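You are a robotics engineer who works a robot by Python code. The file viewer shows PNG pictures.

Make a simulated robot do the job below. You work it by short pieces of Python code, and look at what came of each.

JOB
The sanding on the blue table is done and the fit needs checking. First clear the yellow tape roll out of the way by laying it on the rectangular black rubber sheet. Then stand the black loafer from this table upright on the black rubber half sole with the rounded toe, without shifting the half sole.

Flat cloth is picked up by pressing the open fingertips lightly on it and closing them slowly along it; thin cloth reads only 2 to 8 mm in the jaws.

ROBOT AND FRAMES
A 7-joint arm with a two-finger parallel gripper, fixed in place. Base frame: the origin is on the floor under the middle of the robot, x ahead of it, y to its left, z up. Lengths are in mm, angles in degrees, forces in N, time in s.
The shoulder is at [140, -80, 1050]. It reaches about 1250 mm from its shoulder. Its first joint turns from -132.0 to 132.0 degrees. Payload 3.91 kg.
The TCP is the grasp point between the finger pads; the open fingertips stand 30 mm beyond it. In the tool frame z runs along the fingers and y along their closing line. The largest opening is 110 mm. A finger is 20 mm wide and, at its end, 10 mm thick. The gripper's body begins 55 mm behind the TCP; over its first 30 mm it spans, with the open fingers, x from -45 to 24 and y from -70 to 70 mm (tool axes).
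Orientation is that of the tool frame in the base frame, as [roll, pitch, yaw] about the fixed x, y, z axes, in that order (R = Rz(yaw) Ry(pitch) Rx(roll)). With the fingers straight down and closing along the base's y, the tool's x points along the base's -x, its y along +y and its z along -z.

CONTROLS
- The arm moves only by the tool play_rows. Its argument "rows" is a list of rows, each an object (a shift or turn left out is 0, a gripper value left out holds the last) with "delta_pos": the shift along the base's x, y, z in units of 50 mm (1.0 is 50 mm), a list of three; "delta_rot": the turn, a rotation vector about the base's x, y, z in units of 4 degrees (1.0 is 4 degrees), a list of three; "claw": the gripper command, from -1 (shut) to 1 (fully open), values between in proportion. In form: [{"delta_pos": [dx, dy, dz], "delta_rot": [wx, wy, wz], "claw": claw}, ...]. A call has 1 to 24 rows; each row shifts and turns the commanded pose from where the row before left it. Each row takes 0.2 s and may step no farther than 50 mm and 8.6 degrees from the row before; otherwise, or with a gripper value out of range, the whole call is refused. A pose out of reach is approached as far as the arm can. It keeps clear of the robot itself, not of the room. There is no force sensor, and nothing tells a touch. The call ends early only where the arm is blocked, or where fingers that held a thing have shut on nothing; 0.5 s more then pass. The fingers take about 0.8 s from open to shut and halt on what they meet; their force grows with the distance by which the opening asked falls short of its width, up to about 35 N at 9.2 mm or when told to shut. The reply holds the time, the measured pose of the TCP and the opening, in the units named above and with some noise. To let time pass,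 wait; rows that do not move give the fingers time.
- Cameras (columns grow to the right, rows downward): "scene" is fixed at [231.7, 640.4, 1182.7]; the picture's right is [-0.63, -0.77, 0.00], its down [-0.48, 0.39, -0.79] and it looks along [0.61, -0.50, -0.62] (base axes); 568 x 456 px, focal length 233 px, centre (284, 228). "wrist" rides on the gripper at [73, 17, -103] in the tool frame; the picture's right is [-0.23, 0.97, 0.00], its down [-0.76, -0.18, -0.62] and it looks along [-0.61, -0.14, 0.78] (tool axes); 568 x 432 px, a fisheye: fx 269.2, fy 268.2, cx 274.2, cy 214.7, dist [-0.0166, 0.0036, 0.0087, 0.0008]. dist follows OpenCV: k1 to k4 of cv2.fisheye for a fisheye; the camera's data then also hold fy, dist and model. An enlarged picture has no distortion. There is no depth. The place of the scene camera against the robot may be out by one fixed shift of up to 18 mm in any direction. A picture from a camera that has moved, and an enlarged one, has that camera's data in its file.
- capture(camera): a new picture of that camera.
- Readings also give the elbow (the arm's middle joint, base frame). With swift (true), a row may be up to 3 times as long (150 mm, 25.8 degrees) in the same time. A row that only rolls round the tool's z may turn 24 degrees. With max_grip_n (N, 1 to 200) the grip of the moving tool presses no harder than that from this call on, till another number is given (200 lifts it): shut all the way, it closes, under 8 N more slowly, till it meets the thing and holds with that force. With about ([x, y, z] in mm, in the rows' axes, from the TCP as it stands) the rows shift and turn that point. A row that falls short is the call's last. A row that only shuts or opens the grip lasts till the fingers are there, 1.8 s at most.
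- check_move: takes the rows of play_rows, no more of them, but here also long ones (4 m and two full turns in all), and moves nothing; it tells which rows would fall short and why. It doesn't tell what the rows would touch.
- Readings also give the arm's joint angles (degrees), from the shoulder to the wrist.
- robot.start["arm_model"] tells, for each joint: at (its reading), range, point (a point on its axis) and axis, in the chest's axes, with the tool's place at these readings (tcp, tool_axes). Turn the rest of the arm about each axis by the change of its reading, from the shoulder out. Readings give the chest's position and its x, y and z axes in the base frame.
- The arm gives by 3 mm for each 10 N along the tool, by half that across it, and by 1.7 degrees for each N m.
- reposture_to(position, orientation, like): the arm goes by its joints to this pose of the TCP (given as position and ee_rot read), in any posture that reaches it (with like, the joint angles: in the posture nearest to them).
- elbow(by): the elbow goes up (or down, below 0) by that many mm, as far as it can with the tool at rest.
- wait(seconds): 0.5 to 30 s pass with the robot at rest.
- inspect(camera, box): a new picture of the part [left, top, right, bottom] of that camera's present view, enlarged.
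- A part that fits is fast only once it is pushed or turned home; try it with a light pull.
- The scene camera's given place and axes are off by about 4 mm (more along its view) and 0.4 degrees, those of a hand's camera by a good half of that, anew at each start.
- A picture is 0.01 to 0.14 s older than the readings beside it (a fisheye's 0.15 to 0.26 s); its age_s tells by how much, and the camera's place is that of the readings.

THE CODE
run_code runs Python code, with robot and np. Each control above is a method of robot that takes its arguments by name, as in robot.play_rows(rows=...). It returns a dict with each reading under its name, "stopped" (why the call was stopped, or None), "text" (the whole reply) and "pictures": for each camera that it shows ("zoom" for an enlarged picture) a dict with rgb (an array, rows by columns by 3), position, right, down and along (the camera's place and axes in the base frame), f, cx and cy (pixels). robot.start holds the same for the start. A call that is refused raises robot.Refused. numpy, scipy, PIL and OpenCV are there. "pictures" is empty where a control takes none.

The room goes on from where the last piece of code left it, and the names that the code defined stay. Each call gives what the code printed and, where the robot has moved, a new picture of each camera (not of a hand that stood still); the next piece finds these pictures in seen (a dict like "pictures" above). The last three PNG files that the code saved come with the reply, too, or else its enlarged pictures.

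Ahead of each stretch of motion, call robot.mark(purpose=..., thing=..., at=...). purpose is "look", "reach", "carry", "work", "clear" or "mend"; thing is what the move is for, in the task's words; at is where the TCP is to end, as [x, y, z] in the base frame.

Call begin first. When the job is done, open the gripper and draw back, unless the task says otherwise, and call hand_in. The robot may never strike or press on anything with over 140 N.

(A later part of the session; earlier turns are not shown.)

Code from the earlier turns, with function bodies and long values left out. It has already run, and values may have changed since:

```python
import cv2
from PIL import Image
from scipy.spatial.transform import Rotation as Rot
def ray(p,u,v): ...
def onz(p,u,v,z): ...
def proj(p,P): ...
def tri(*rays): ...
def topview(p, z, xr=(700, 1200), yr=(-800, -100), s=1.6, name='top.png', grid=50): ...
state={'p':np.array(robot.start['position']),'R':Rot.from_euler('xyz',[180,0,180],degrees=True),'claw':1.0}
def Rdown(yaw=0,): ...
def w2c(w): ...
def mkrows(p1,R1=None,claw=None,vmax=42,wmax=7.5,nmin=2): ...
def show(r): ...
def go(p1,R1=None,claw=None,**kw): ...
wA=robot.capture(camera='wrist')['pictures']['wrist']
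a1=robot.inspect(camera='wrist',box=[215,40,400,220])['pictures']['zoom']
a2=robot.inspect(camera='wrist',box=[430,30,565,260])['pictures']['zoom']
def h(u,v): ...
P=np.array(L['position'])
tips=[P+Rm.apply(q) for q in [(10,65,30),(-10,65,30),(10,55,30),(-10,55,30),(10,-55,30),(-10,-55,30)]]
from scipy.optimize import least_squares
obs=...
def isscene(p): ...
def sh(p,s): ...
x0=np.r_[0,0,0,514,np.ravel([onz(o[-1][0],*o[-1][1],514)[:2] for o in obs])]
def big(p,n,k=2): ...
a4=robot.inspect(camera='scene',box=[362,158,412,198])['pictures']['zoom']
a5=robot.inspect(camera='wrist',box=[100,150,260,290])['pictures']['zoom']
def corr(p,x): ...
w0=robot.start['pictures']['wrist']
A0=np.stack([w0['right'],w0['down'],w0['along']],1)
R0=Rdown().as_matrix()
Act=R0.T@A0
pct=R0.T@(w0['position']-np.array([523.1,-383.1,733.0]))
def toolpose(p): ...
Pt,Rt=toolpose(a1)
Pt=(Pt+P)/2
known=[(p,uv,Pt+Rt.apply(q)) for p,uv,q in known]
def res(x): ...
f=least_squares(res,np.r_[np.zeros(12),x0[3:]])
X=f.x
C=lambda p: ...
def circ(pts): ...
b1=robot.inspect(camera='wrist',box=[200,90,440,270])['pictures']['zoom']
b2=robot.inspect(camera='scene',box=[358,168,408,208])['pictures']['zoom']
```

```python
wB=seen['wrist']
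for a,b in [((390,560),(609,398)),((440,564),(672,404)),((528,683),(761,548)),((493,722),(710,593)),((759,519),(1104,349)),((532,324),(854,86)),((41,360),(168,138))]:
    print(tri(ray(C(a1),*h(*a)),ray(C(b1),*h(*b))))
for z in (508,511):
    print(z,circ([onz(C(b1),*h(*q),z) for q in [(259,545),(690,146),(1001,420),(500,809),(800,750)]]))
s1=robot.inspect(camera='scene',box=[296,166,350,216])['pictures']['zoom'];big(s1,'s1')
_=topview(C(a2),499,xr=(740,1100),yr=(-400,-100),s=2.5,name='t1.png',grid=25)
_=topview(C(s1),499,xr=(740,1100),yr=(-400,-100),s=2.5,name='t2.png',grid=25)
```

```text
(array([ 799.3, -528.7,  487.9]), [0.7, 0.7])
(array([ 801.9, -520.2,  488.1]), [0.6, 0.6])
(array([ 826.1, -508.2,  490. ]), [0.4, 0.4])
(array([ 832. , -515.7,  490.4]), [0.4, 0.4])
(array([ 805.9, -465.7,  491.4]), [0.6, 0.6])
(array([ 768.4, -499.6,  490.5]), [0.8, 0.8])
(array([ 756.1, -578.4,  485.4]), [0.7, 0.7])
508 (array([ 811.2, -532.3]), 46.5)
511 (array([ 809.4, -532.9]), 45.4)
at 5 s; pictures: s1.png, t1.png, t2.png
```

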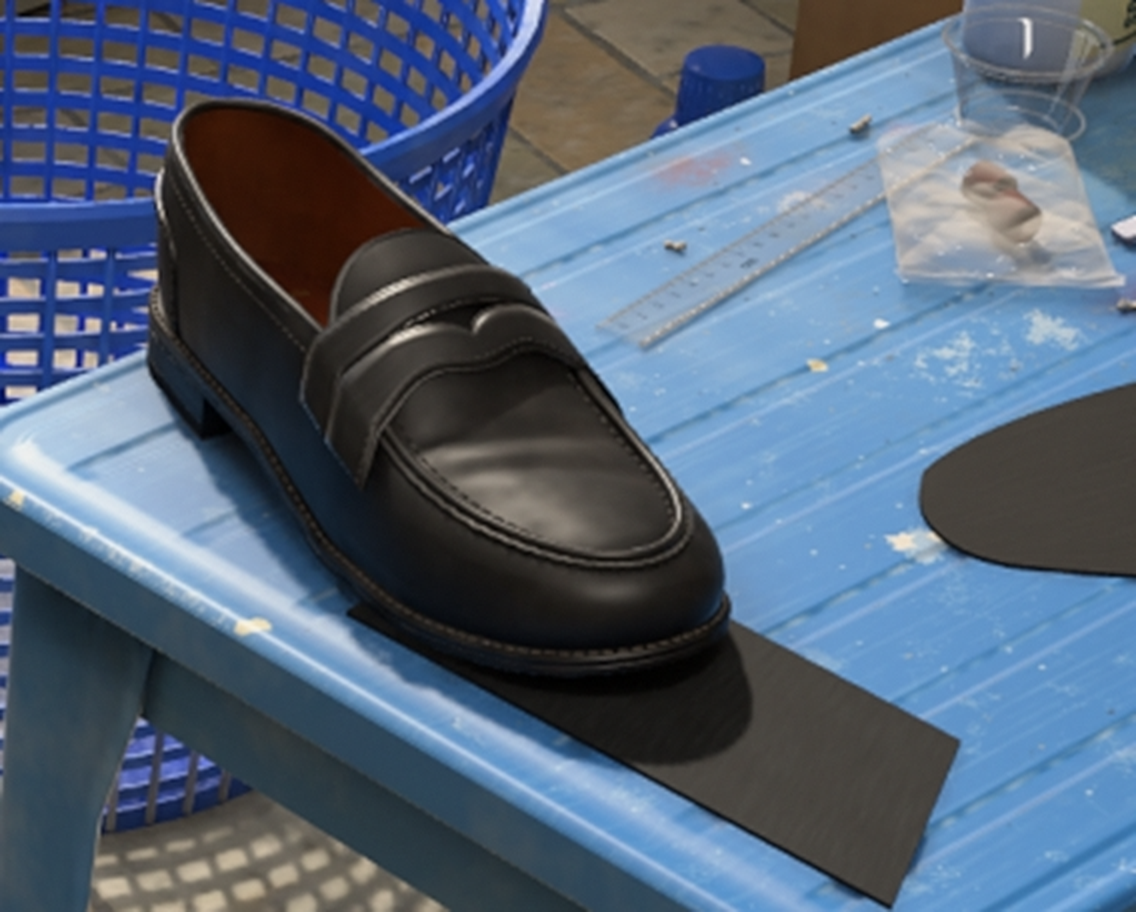

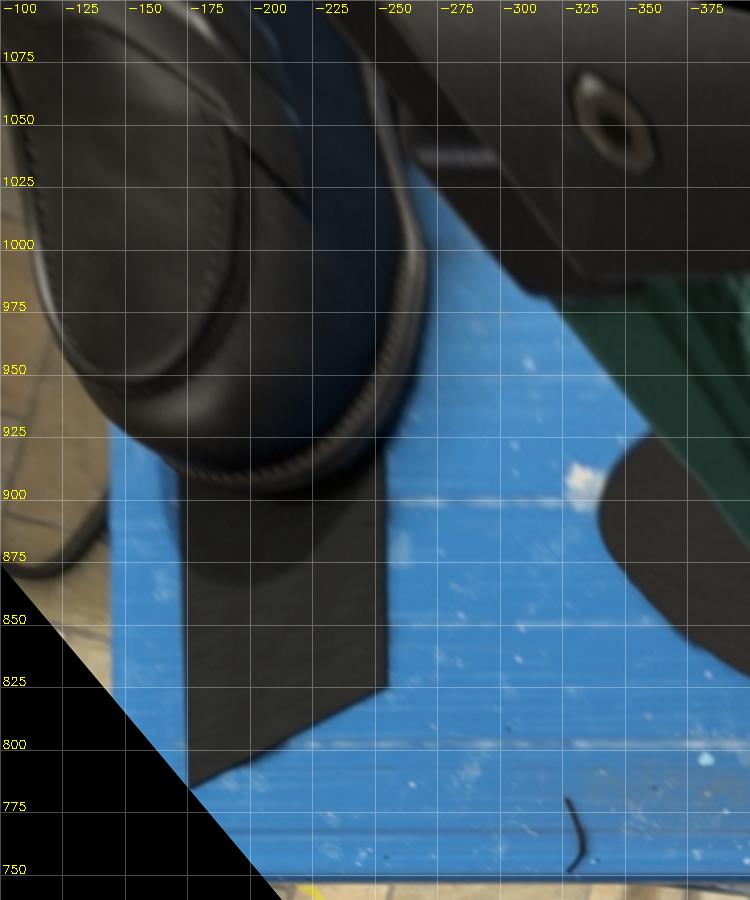

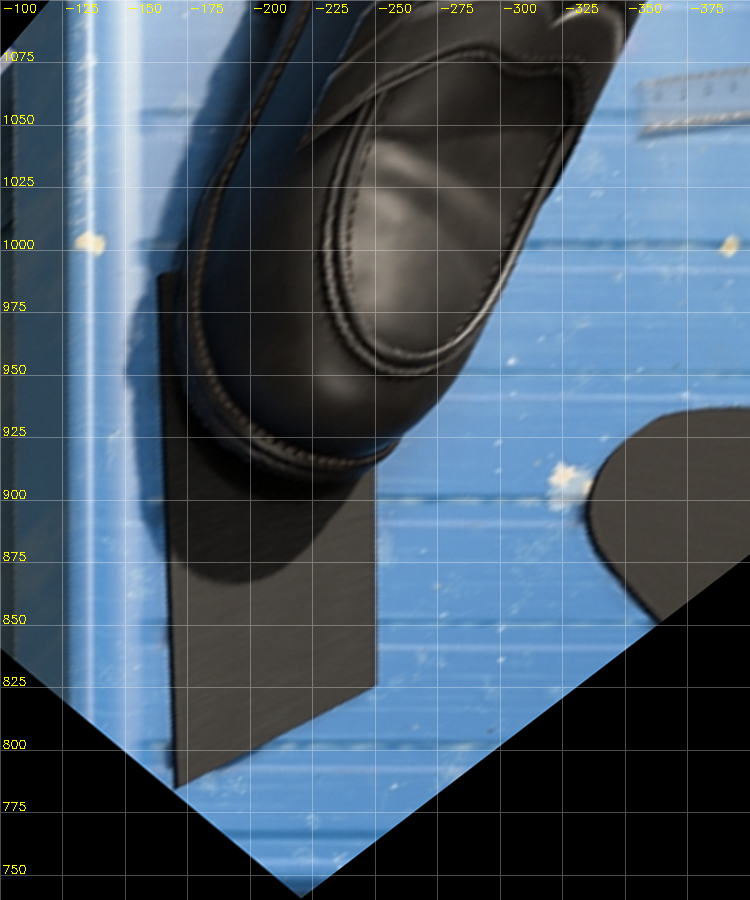

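```python
from scipy.spatial.transform import Slerp
def pathrows(wps,vmax=36,wmax=7.0,claws=None,smooth=2,ease=(2.2,2.8)):
    # wps: list of (p,R); corners rounded by Chaikin
    R0=state['R']
    pts=[np.r_[state['p'],0,0,0]]
    for p,R in wps:
        rv=pts[-1][3:] if R is None else np.degrees((R*R0.inv()).as_rotvec())
        pts.append(np.r_[p,rv])
    pts=np.array(pts,float)
    for _ in range(smooth):
        if len(pts)<3: break
        n=[pts[0]]
        for i in range(len(pts)-1):
            a,b=pts[i],pts[i+1]
            if i>0:n.append(.75*a+.25*b)
            if i<len(pts)-2:n.append(.25*a+.75*b)
        n.append(pts[-1]);pts=np.array(n)
    d=np.diff(pts,axis=0)
    c=np.r_[0,np.cumsum(np.maximum(np.linalg.norm(d[:,:3],axis=1)/vmax,np.linalg.norm(d[:,3:],axis=1)/wmax))]
    n=2
    while True:
        w=np.minimum(1,np.minimum((np.arange(n)+.7)/ease[0],(np.arange(n)[::-1]+.6)/ease[1]));w/=w.sum()
        if w.max()*c[-1]<=1: break
        n+=1
    s=np.r_[0,np.cumsum(w)]*c[-1]
    Q=np.stack([np.interp(s,c,pts[:,k]) for k in range(6)],1)
    rows=[]
    for i in range(n):
        dr=Rot.from_rotvec(np.radians(Q[i+1,3:]))*Rot.from_rotvec(np.radians(Q[i,3:])).inv()
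        r={'delta_pos':((Q[i+1,:3]-Q[i,:3])/50).tolist(),'delta_rot':(np.degrees(dr.as_rotvec())/4).tolist()}
        if claws and i in claws: r['claw']=claws[i]
        rows.append(r)
    return rows,Q
def path(wps,**kw):
    rows,Q=pathrows(wps,**kw)
    r=robot.play_rows(rows=rows)
    state['p']=Q[-1,:3];state['R']=Rot.from_rotvec(np.radians(Q[-1,3:]))*state['R'];state['last']=r
    show(r);return r
robot.mark(purpose='reach',thing='yellow tape roll',at=[812,-573,532])
r=robot.play_rows(rows=[{'claw':-1}],max_grip_n=22);show(r)
if 5<r['width']<14:
    robot.mark(purpose='carry',thing='yellow tape roll',at=[841,-253,535])
    r=path([([812.4,-573.4,562],None),([817,-530,590],None),([838,-290,590],None),([841,-252.7,570],None),([841,-252.7,555],None)])
    c1=robot.inspect(camera='wrist',box=[220,50,460,270])['pictures']['zoom'];big(c1,'c1')
    c2=robot.inspect(camera='scene',box=[308,178,362,222])['pictures']['zoom'];big(c2,'c2')
```

```text
{'t': 6.5, 'position': [811.7, -574.1, 532.8], 'ee_rot': [179.9, 0.0, -180.0], 'width': 10.0, 'joint angles': [38.1, 75.7, 3.0, 72.9, -5.5, 31.5, -32.7], 'stopped': None}
{'t': 9.6, 'position': [841.3, -252.0, 555.6], 'ee_rot': [-180.0, 0.0, -180.0], 'width': 9.9, 'joint angles': [13.9, 67.2, 0.2, 93.6, -0.7, 19.1, -13.2], 'stopped': None}
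at 10 s; pictures: scene, wrist, c1.png, c2.png
```

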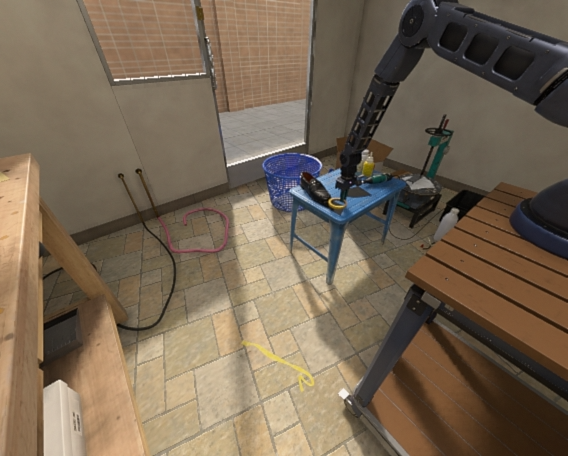

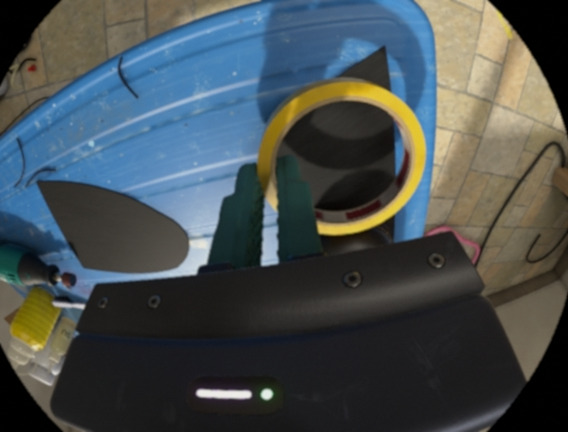

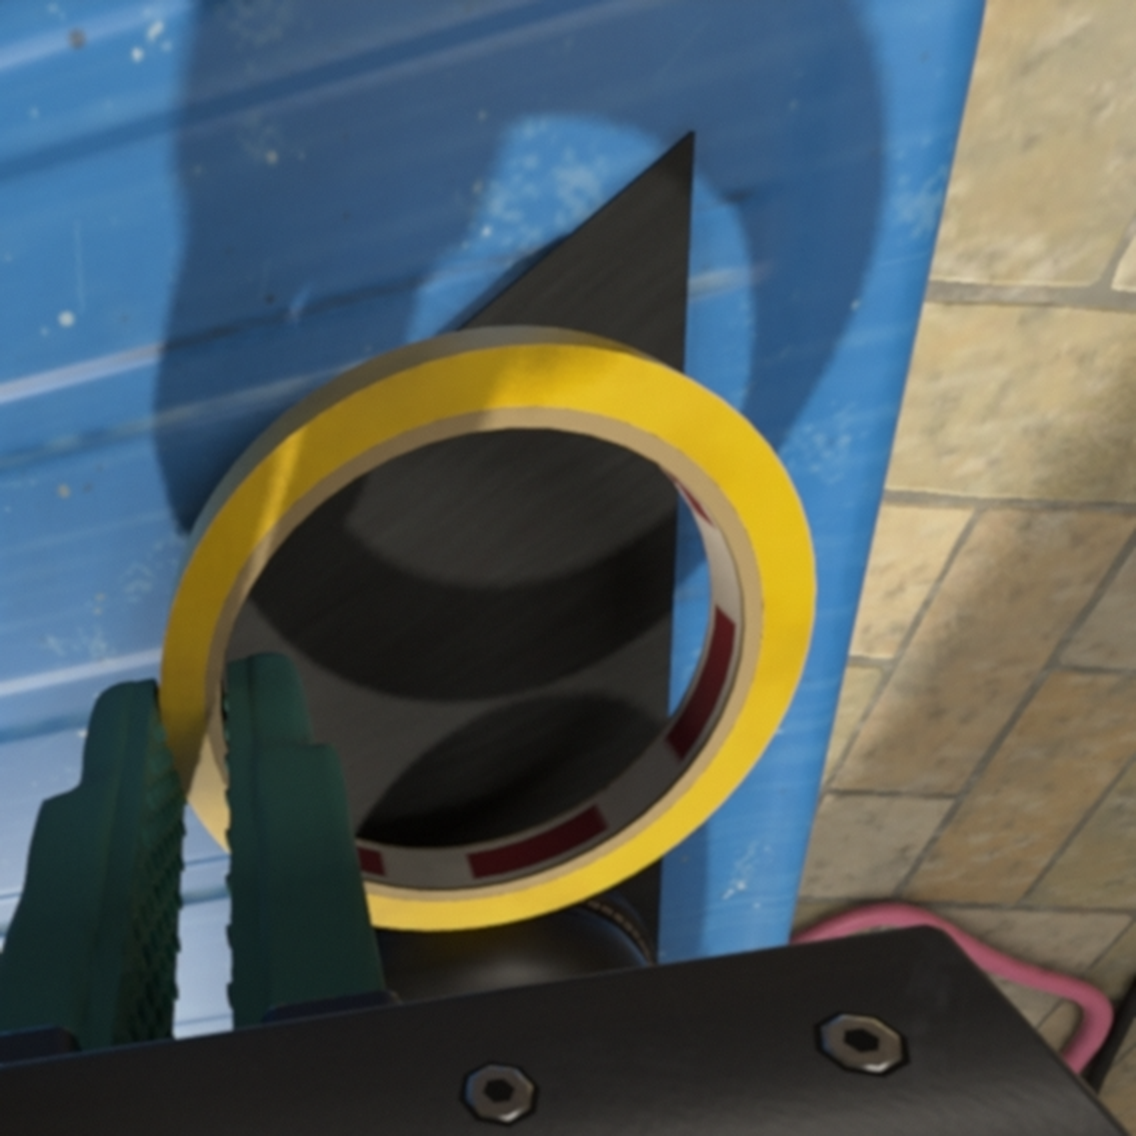

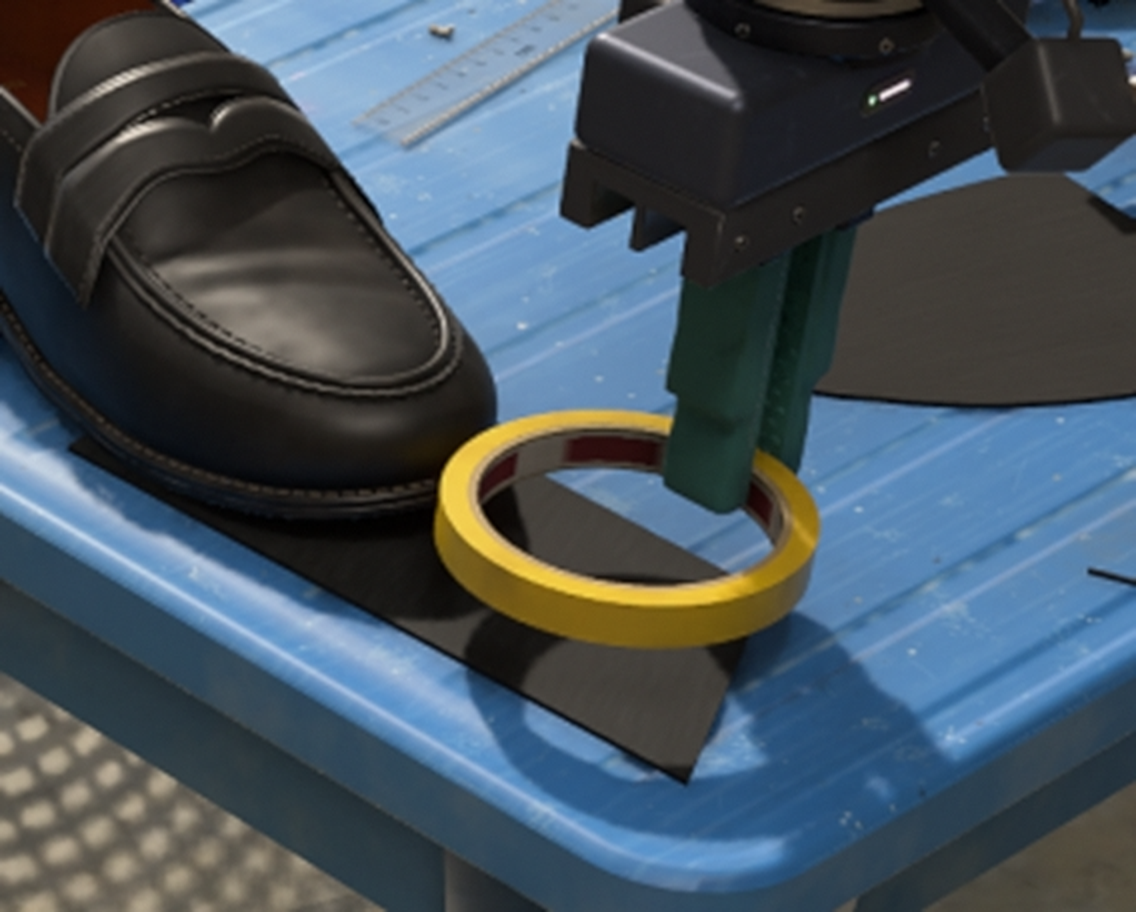

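```python
wC=seen['wrist']
c3=robot.inspect(camera='wrist',box=[15,150,210,320])['pictures']['zoom'];big(c3,'c3')
print('corner',tri(ray(C(c1),*h(693,131)),ray(C(a2),*h(1135,532))),tri(ray(C(c1),*h(693,131)),ray(C(c2),*h(689,779))))
print('edge',[onz(C(c1),*h(*q),499) for q in [(693,131),(683,370),(669,700),(659,950),(455,328)]])
print('ring',circ([onz(C(c1),*h(*q),532) for q in [(162,690),(530,344),(816,590),(440,930),(700,830)]]))
print('toe',[onz(C(c1),*h(*q),511) for q in [(590,902),(630,922),(650,955)]])
_=topview(C(wC),498,xr=(720,1050),yr=(-680,-100),s=2,name='t1.png',grid=25)
```

```text
corner (array([ 784. , -172.7,  497.4]), [1.5, 1.5]) (array([ 783.7, -172.3,  498.8]), [1.5, 1.5])
edge [array([ 782.4, -173.1,  499. ]), array([ 811.6, -172.1,  499. ]), array([ 869.4, -170.2,  499. ]), array([ 937.1, -167.8,  499. ]), array([ 798.3, -205.2,  499. ])]
ring (array([ 841.5, -211.3]), 46.8)
toe [array([ 906.6, -187.6,  511. ]), array([ 914.2, -179.3,  511. ]), array([ 925.1, -174.7,  511. ])]
at 10 s; pictures: c3.png, t1.png
```

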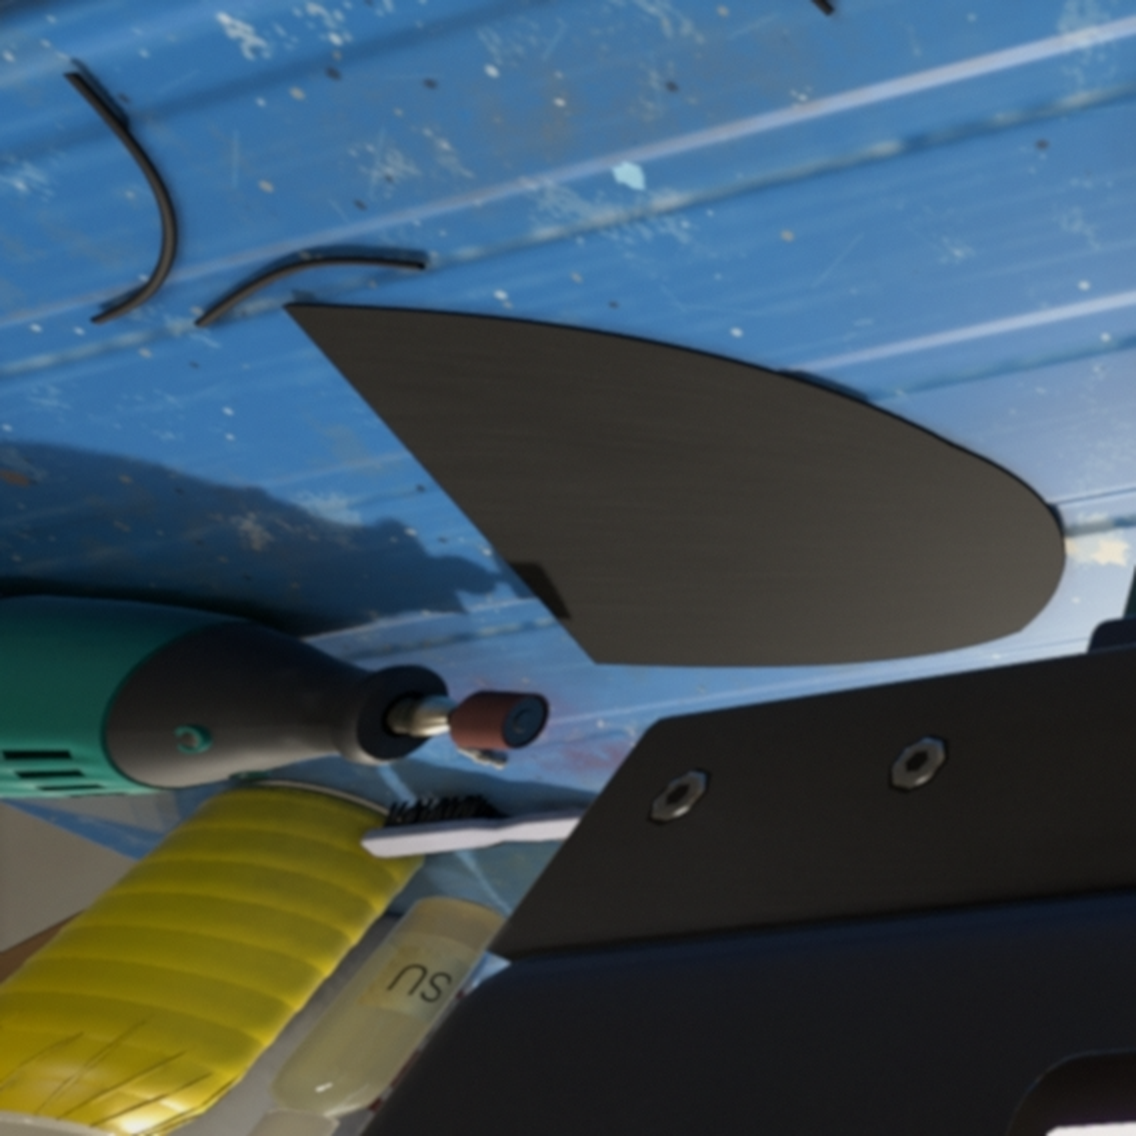

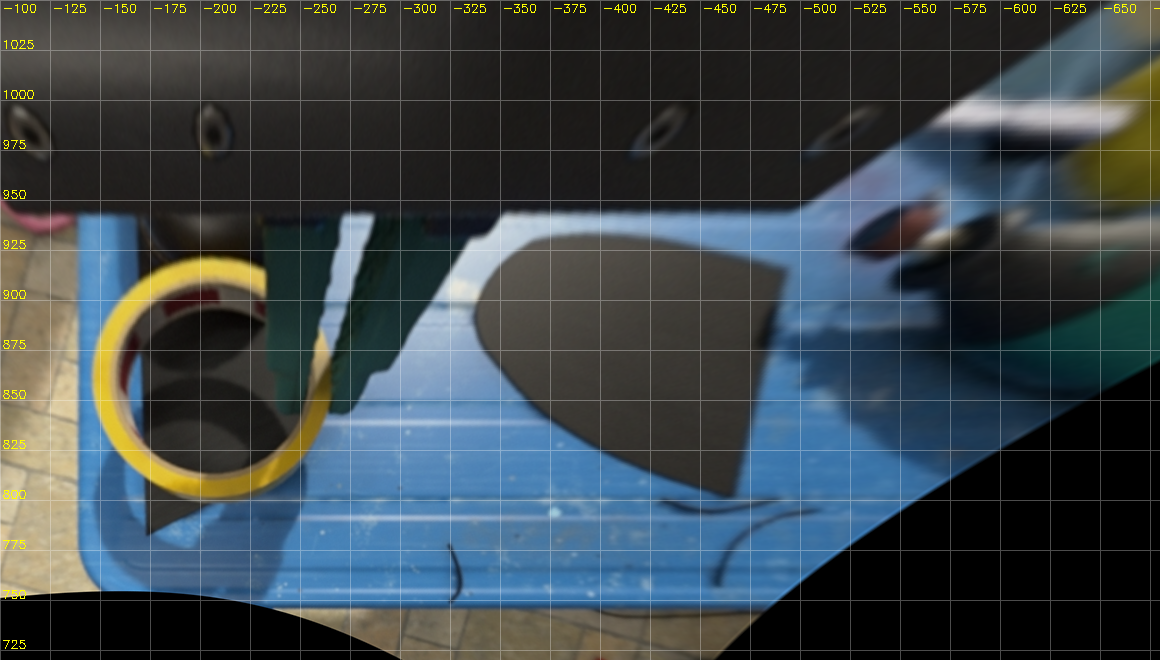

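```python
robot.mark(purpose='carry',thing='yellow tape roll',at=[842,-253,534])
r=go([842,-252.9,533.6],vmax=8)
robot.mark(purpose='clear',thing='yellow tape roll',at=[842,-253,580])
r=robot.play_rows(rows=[{'claw':w2c(36)}]);show(r)
d1=robot.inspect(camera='wrist',box=[220,50,460,270])['pictures']['zoom'];big(d1,'d1')
d2=robot.inspect(camera='scene',box=[308,178,362,222])['pictures']['zoom'];big(d2,'d2')
rows,Q=pathrows([([842,-253,590],None),([880,-245,660],None),([1020,-222,680],None)])
print(Q[:,:3]);print(robot.check_move(rows=rows)['text'])
# loafer features
print('heel front corner',onz(C(s1),*h(200,438),497))
for n,q in [('heel top',(205,102)),('tongue',(400,232)),('notch',(476,332))]:
    o,d=ray(C(s1),*h(*q));print(n,[o+d*(y-o[1])/d[1] for y in (-215,-225,-235)])
```

```text
{'t': 11.0, 'position': [842.7, -252.3, 533.7], 'ee_rot': [179.9, 0.1, -180.0], 'width': 9.9, 'joint angles': [14.0, 69.4, 0.2, 92.1, -0.7, 18.4, -13.2], 'stopped': None}
{'t': 11.7, 'position': [842.7, -252.3, 533.4], 'ee_rot': [179.9, 0.1, -180.0], 'width': 35.8, 'joint angles': [14.0, 69.4, 0.2, 92.1, -0.7, 18.4, -13.2], 'stopped': None}
[[ 842.  -252.9  533.6]
 [ 842.  -252.9  544.7]
 [ 842.8 -252.8  571.5]
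 [ 851.4 -251.   605. ]
 [ 867.6 -247.7  635.4]
 [ 895.4 -242.7  655.1]
 [ 928.  -237.2  665.4]
 [ 961.7 -231.6  671.7]
 [ 993.3 -226.4  676.2]
 [1012.7 -223.2  679. ]
 [1020.  -222.   680. ]]
every row is in reach
heel front corner [1099.2 -204.6  497. ]
heel top [array([1115.1, -215. ,  604.7]), array([1125.4, -225. ,  598.1]), array([1135.7, -235. ,  591.4])]
tongue [array([1028.6, -215. ,  593.7]), array([1037.9, -225. ,  586.9]), array([1047.2, -235. ,  580.1])]
notch [array([ 994.7, -215. ,  574.1]), array([1003.6, -225. ,  567. ]), array([1012.5, -235. ,  560. ])]
at 12 s; pictures: scene, wrist, d1.png, d2.png
```

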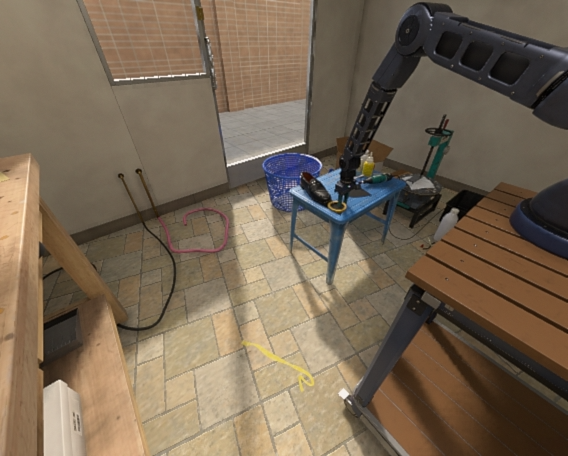

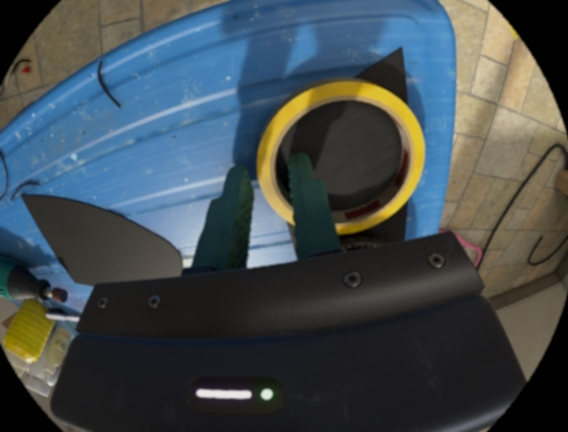

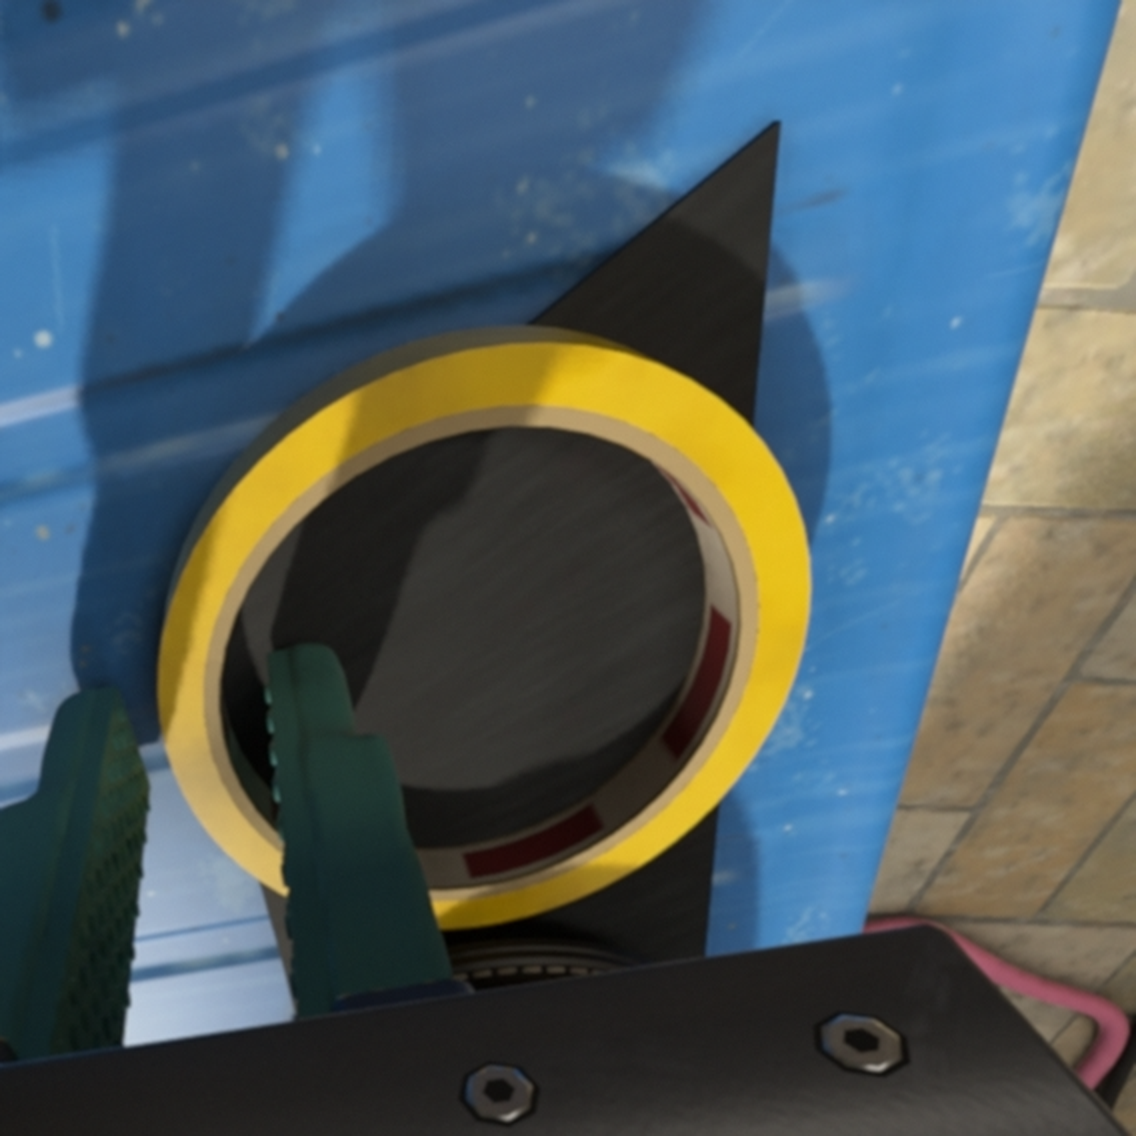

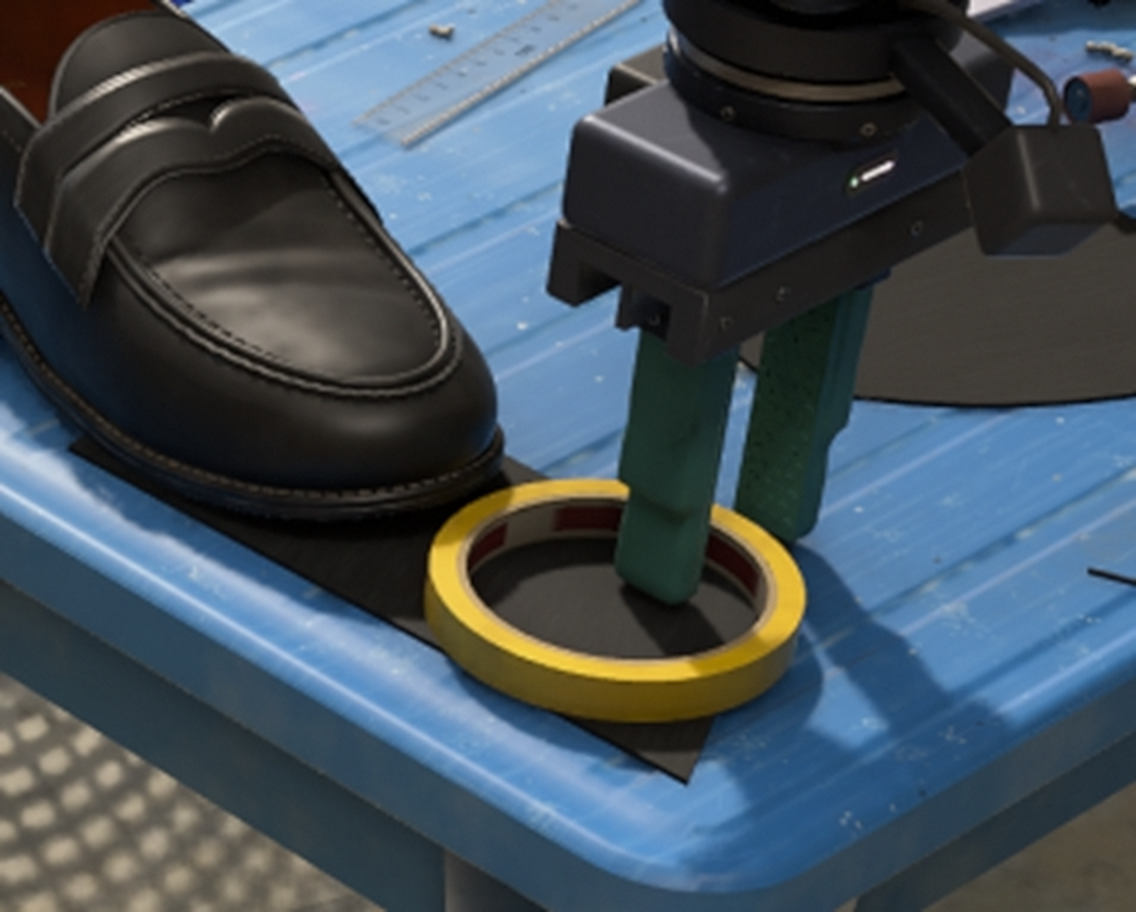

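```python
robot.mark(purpose='reach',thing='black loafer',at=[1035,-222,548])
r=path([([842,-253,585],None),([890,-245,645],None),([1030,-222,660],None)],claws={3:1.0})
wD=seen['wrist']
e1=robot.inspect(camera='wrist',box=[150,5,410,270])['pictures']['zoom'];big(e1,'e1')
e2=robot.inspect(camera='scene',box=[292,152,362,218])['pictures']['zoom'];big(e2,'e2')
```

```text
{'t': 14.1, 'position': [1029.1, -224.0, 659.8], 'ee_rot': [179.8, -0.1, 179.9], 'width': 109.8, 'joint angles': [9.2, 69.9, 0.0, 66.3, 0.0, 43.9, -9.1], 'stopped': None}
at 14 s; pictures: scene, wrist, e1.png, e2.png
```

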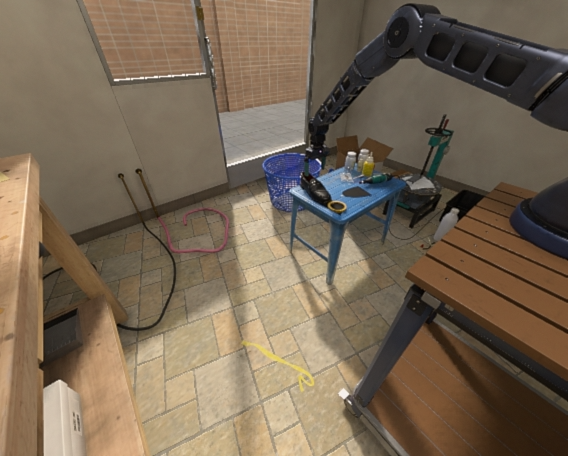

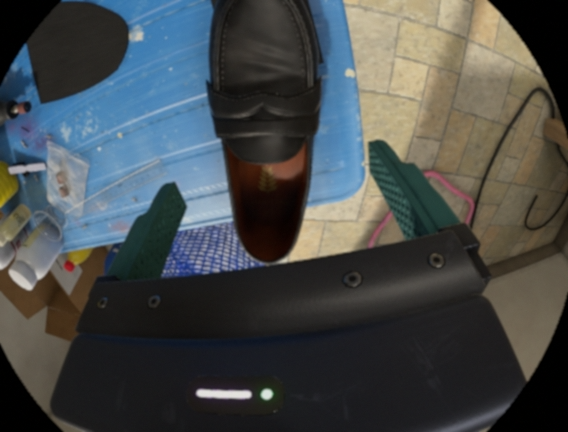

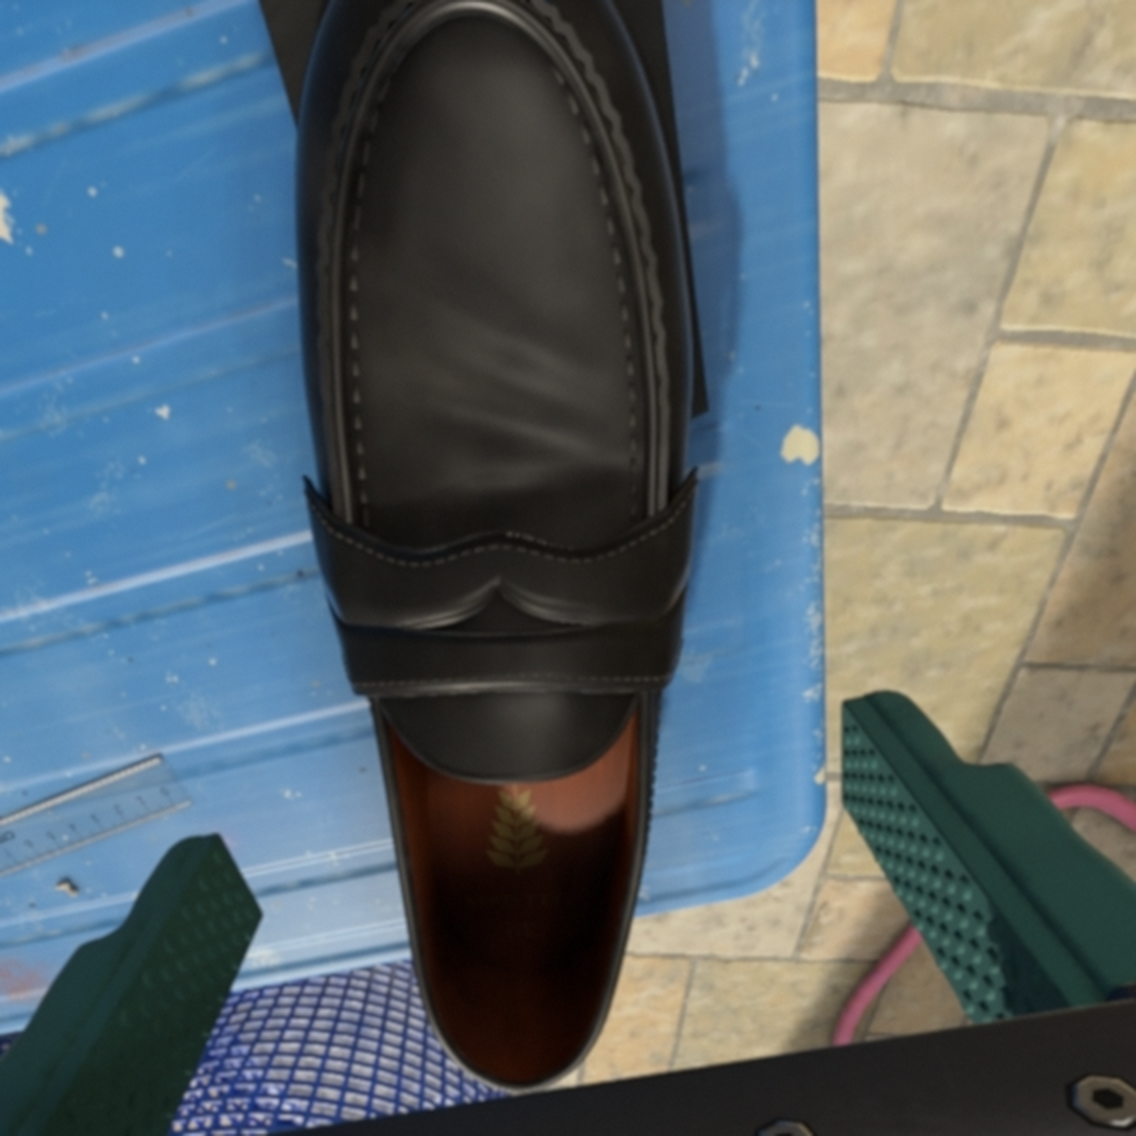

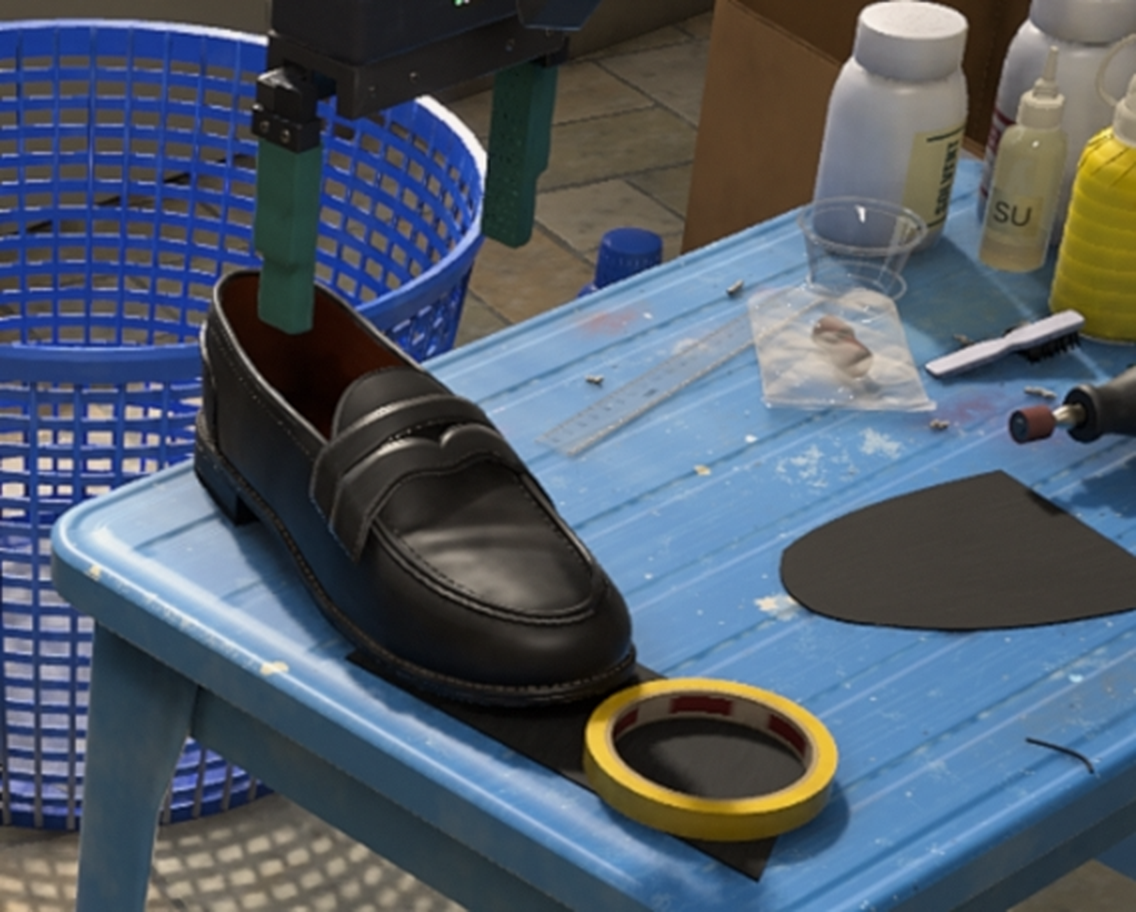

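```python
print('sheet far corner',tri(ray(C(e1),*h(708,412)),ray(C(s1),*h(349,613))))
print('spot',tri(ray(C(e1),*h(800,445)),ray(C(s1),*h(252,627))))
print('notch',tri(ray(C(e1),*h(498,590)),ray(C(s1),*h(476,332))))
print('strap front +y',tri(ray(C(e1),*h(697,468)),ray(C(s1),*h(363,486))))
print('tongue top',tri(ray(C(e1),*h(510,781)),ray(C(s1),*h(385,235))))
print('heel top',tri(ray(C(e1),*h(520,1088)),ray(C(s1),*h(200,104))))
print('apron tip',tri(ray(C(e1),*h(470,5)),ray(C(s1),*h(660,555))))
print('strap front -y',tri(ray(C(e1),*h(304,476)),ray(C(a2),*h(676,1032))))
print('notch',tri(ray(C(e1),*h(498,590)),ray(C(a2),*h(775,1100))))
for z in (520,545,575):
    print(z,[onz(C(e1),*h(*q),z)[:2] for q in [(296,200),(680,220),(305,400),(692,400),(304,476),(697,468),(355,690),(672,682),(372,700),(660,700),(395,850),(648,840),(415,970),(618,970),(520,1092)]])
# rotary tool
print('drum end',tri(ray(C(c3),*h(526,720)),ray(C(a2),*h(262,1006)),ray(C(b2),*h(37,340))))
print('screw',tri(ray(C(c3),*h(190,740)),ray(C(a1),*h(381,1123)),ray(C(b2),*h(270,262))))
print('screw2',tri(ray(C(a5),*h(452,425)),ray(C(a4),*h(597,433))))
_=topview(C(wA),523,xr=(720,1000),yr=(-780,-320),s=2.4,name='t1.png',grid=25)
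_=topview(C(wD),545,xr=(880,1240),yr=(-380,-100),s=2.8,name='t2.png',grid=25)
```

```text
sheet far corner (array([ 989.9, -164. ,  498.7]), [0.3, 0.3])
spot (array([1004.5, -138.9,  496.4]), [0.7, 0.7])
notch (array([1003.5, -223.8,  567.7]), [0.8, 0.8])
strap front +y (array([ 996. , -173.1,  536.4]), [0.2, 0.2])
tongue top (array([1045.9, -229.5,  580.6]), [1.8, 1.8])
heel top (array([1158.7, -255.7,  575.8]), [0.6, 0.6])
apron tip (array([ 911.3, -207. ,  538.4]), [1.9, 1.9])
strap front -y (array([ 975.9, -265.7,  533.9]), [0.8, 0.8])
notch (array([1007.3, -225.2,  562.1]), [2.1, 2.1])
520 [array([ 928. , -250.7]), array([ 950.1, -169.5]), array([ 962.5, -263.3]), array([ 983.9, -170.6]), array([ 977.8, -270. ]), array([ 998.8, -171. ]), array([1034.3, -277.6]), array([1053.4, -184.2]), array([1038.4, -273.7]), array([1058.1, -188.5]), array([1090.8, -284.6]), array([1106.4, -199.1]), array([1144.2, -295. ]), array([1161.8, -218.7]), array([1221.8, -272.3])]
545 [array([ 930.8, -245.7]), array([ 950.6, -173.1]), array([ 961.8, -257. ]), array([ 980.9, -174. ]), array([ 975.5, -263.1]), array([ 994.3, -174.4]), array([1026. , -269.9]), array([1043.1, -186.2]), array([1029.7, -266.4]), array([1047.4, -190. ]), array([1076.6, -276.1]), array([1090.7, -199.5]), array([1124.4, -285.4]), array([1140.2, -217.1]), array([1194. , -265.1])]
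575 [array([ 934.3, -239.8]), array([ 951.3, -177.3]), array([ 960.9, -249.5]), array([ 977.4, -178.1]), array([ 972.6, -254.7]), array([ 988.9, -178.4]), array([1016.1, -260.5]), array([1030.8, -188.6]), array([1019.3, -257.5]), array([1034.5, -191.9]), array([1059.7, -265.9]), array([1071.7, -200.1]), array([1100.8, -273.9]), array([1114.4, -215.1]), array([1160.5, -256.4])]
drum end (array([ 912.1, -490.8,  522.3]), [1.8, 1.1, 0.9])
screw (array([ 885.1, -549.9,  536.4]), [1.7, 1.1, 1.1])
screw2 (array([ 835.9, -665.5,  534.6]), [0.6, 0.6])
at 14 s; pictures: t1.png, t2.png
```

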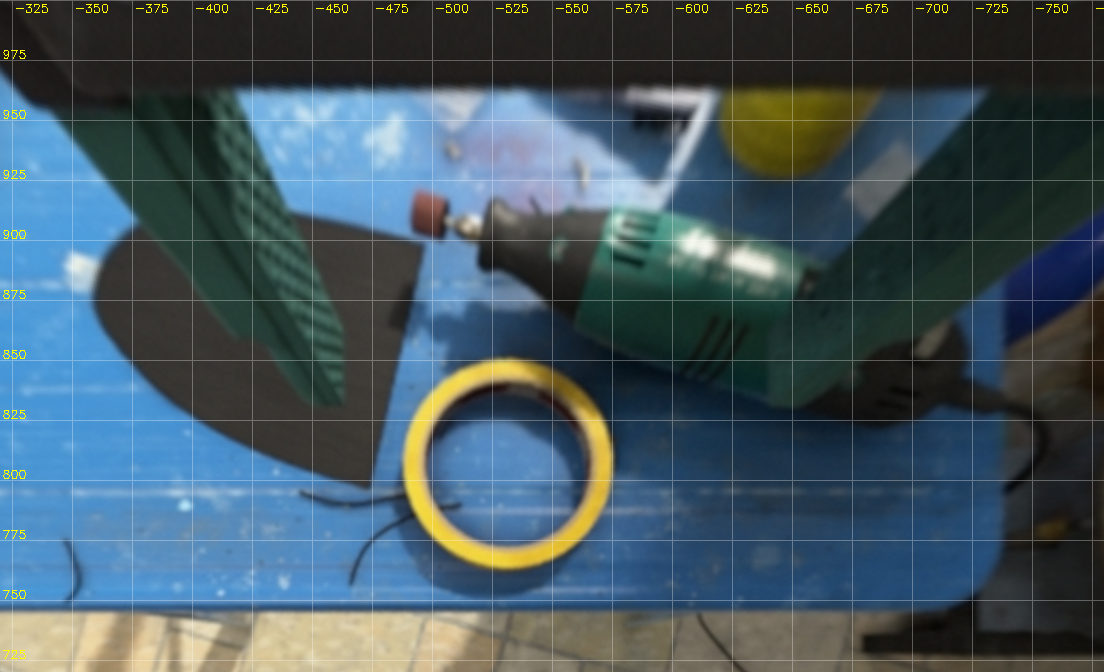

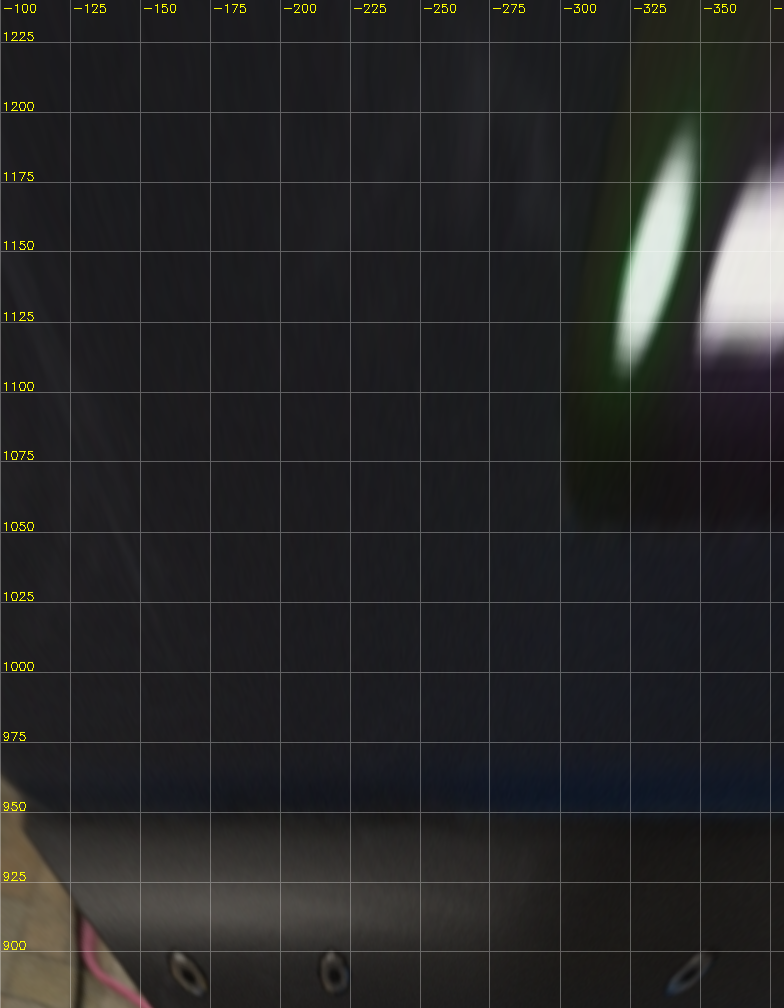

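```python
wD=robot.capture(camera='wrist')['pictures']['wrist']
def draw(name,polys,xr,yr,s):
    im=np.array(Image.open(name))
    for pl,col in polys:
        pl=np.array(pl);q=np.stack([(yr[1]-pl[:,1])*s,(xr[1]-pl[:,0])*s],1).round().astype(np.int32)
        cv2.polylines(im,[q],True,col,1,cv2.LINE_AA)
    Image.fromarray(im).save(name)
def R2(a): a=np.radians(a);return np.array([[np.cos(a),-np.sin(a)],[np.sin(a),np.cos(a)]])
prof=[(0,0),(2,13),(8,24),(20,34),(40,43),(65,48),(90,50),(115,46),(140,41),(170,39),(205,38),(235,37),(255,32),(270,20),(277,0)]
outl=np.array([(a,b) for a,b in prof]+[(a,-b) for a,b in prof[::-1]],float)
toe0=np.array([897,-202.]);a0=-11.5
def fing(g,w): return [np.array([(g-10,s*w/2),(g+10,s*w/2),(g+10,s*(w/2+14)),(g-10,s*(w/2+14))]) for s in (1,-1)]
g=138
xr,yr=(860,1240),(-380,-100)
_=topview(C(wD),545,xr=xr,yr=yr,s=2.8,name='t2.png',grid=25)
draw('t2.png',[(outl@R2(a0).T+toe0,(255,0,0))]+[(f_@R2(a0).T+toe0,(0,255,0)) for f_ in fing(g,110)],xr,yr,2.8)
# outline on scene picture
im=np.array(Image.open('s1.png'));o=outl@R2(a0).T+toe0
zz=np.interp(outl[:,0],[0,40,90,130,200,277],[512,508,505,508,520,523])
cv2.polylines(im,[(proj(C(s1),np.c_[o,zz])*2+.5).round().astype(np.int32)],True,(255,0,0),1,cv2.LINE_AA);Image.fromarray(im).save('s1o.png')
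hs=np.array([onz(C(c3),*h(*q),497.5)[:2] for q in [(286,305),(450,313),(600,334),(750,367),(880,408),(980,458),(1040,500),(1066,550),(1056,598),(1020,632),(940,652),(800,664),(700,665),(596,662)]])+[1.5,0]
print(hs)
toe1=np.array([900,-319.]);a1_=-106.
xr,yr=(720,1000),(-740,-280)
_=topview(C(wA),523,xr=xr,yr=yr,s=2.4,name='t1.png',grid=25)
draw('t1.png',[(hs,(255,255,255)),(outl@R2(a1_).T+toe1,(255,0,0))]+[(f_@R2(a1_).T+toe1,(0,255,0)) for f_ in fing(g,100)],xr,yr,2.4)
print('grasp',R2(a0)@[g,0]+toe0,'place',R2(a1_)@[g,0]+toe1)
```

```text
[[ 803.3 -467.3]
 [ 812.5 -435.6]
 [ 823.8 -408.8]
 [ 838.3 -383. ]
 [ 854.5 -361.4]
 [ 872.8 -346.4]
 [ 888.3 -338.4]
 [ 905.8 -339.5]
 [ 922.3 -350. ]
 [ 933.2 -366.1]
 [ 936.3 -392.9]
 [ 932.2 -436. ]
 [ 926.  -465.2]
 [ 918.  -494.2]]
grasp [1032.2 -229.5] place [ 862.  -451.7]
at 14 s; pictures: t2.png, s1o.png, t1.png
```

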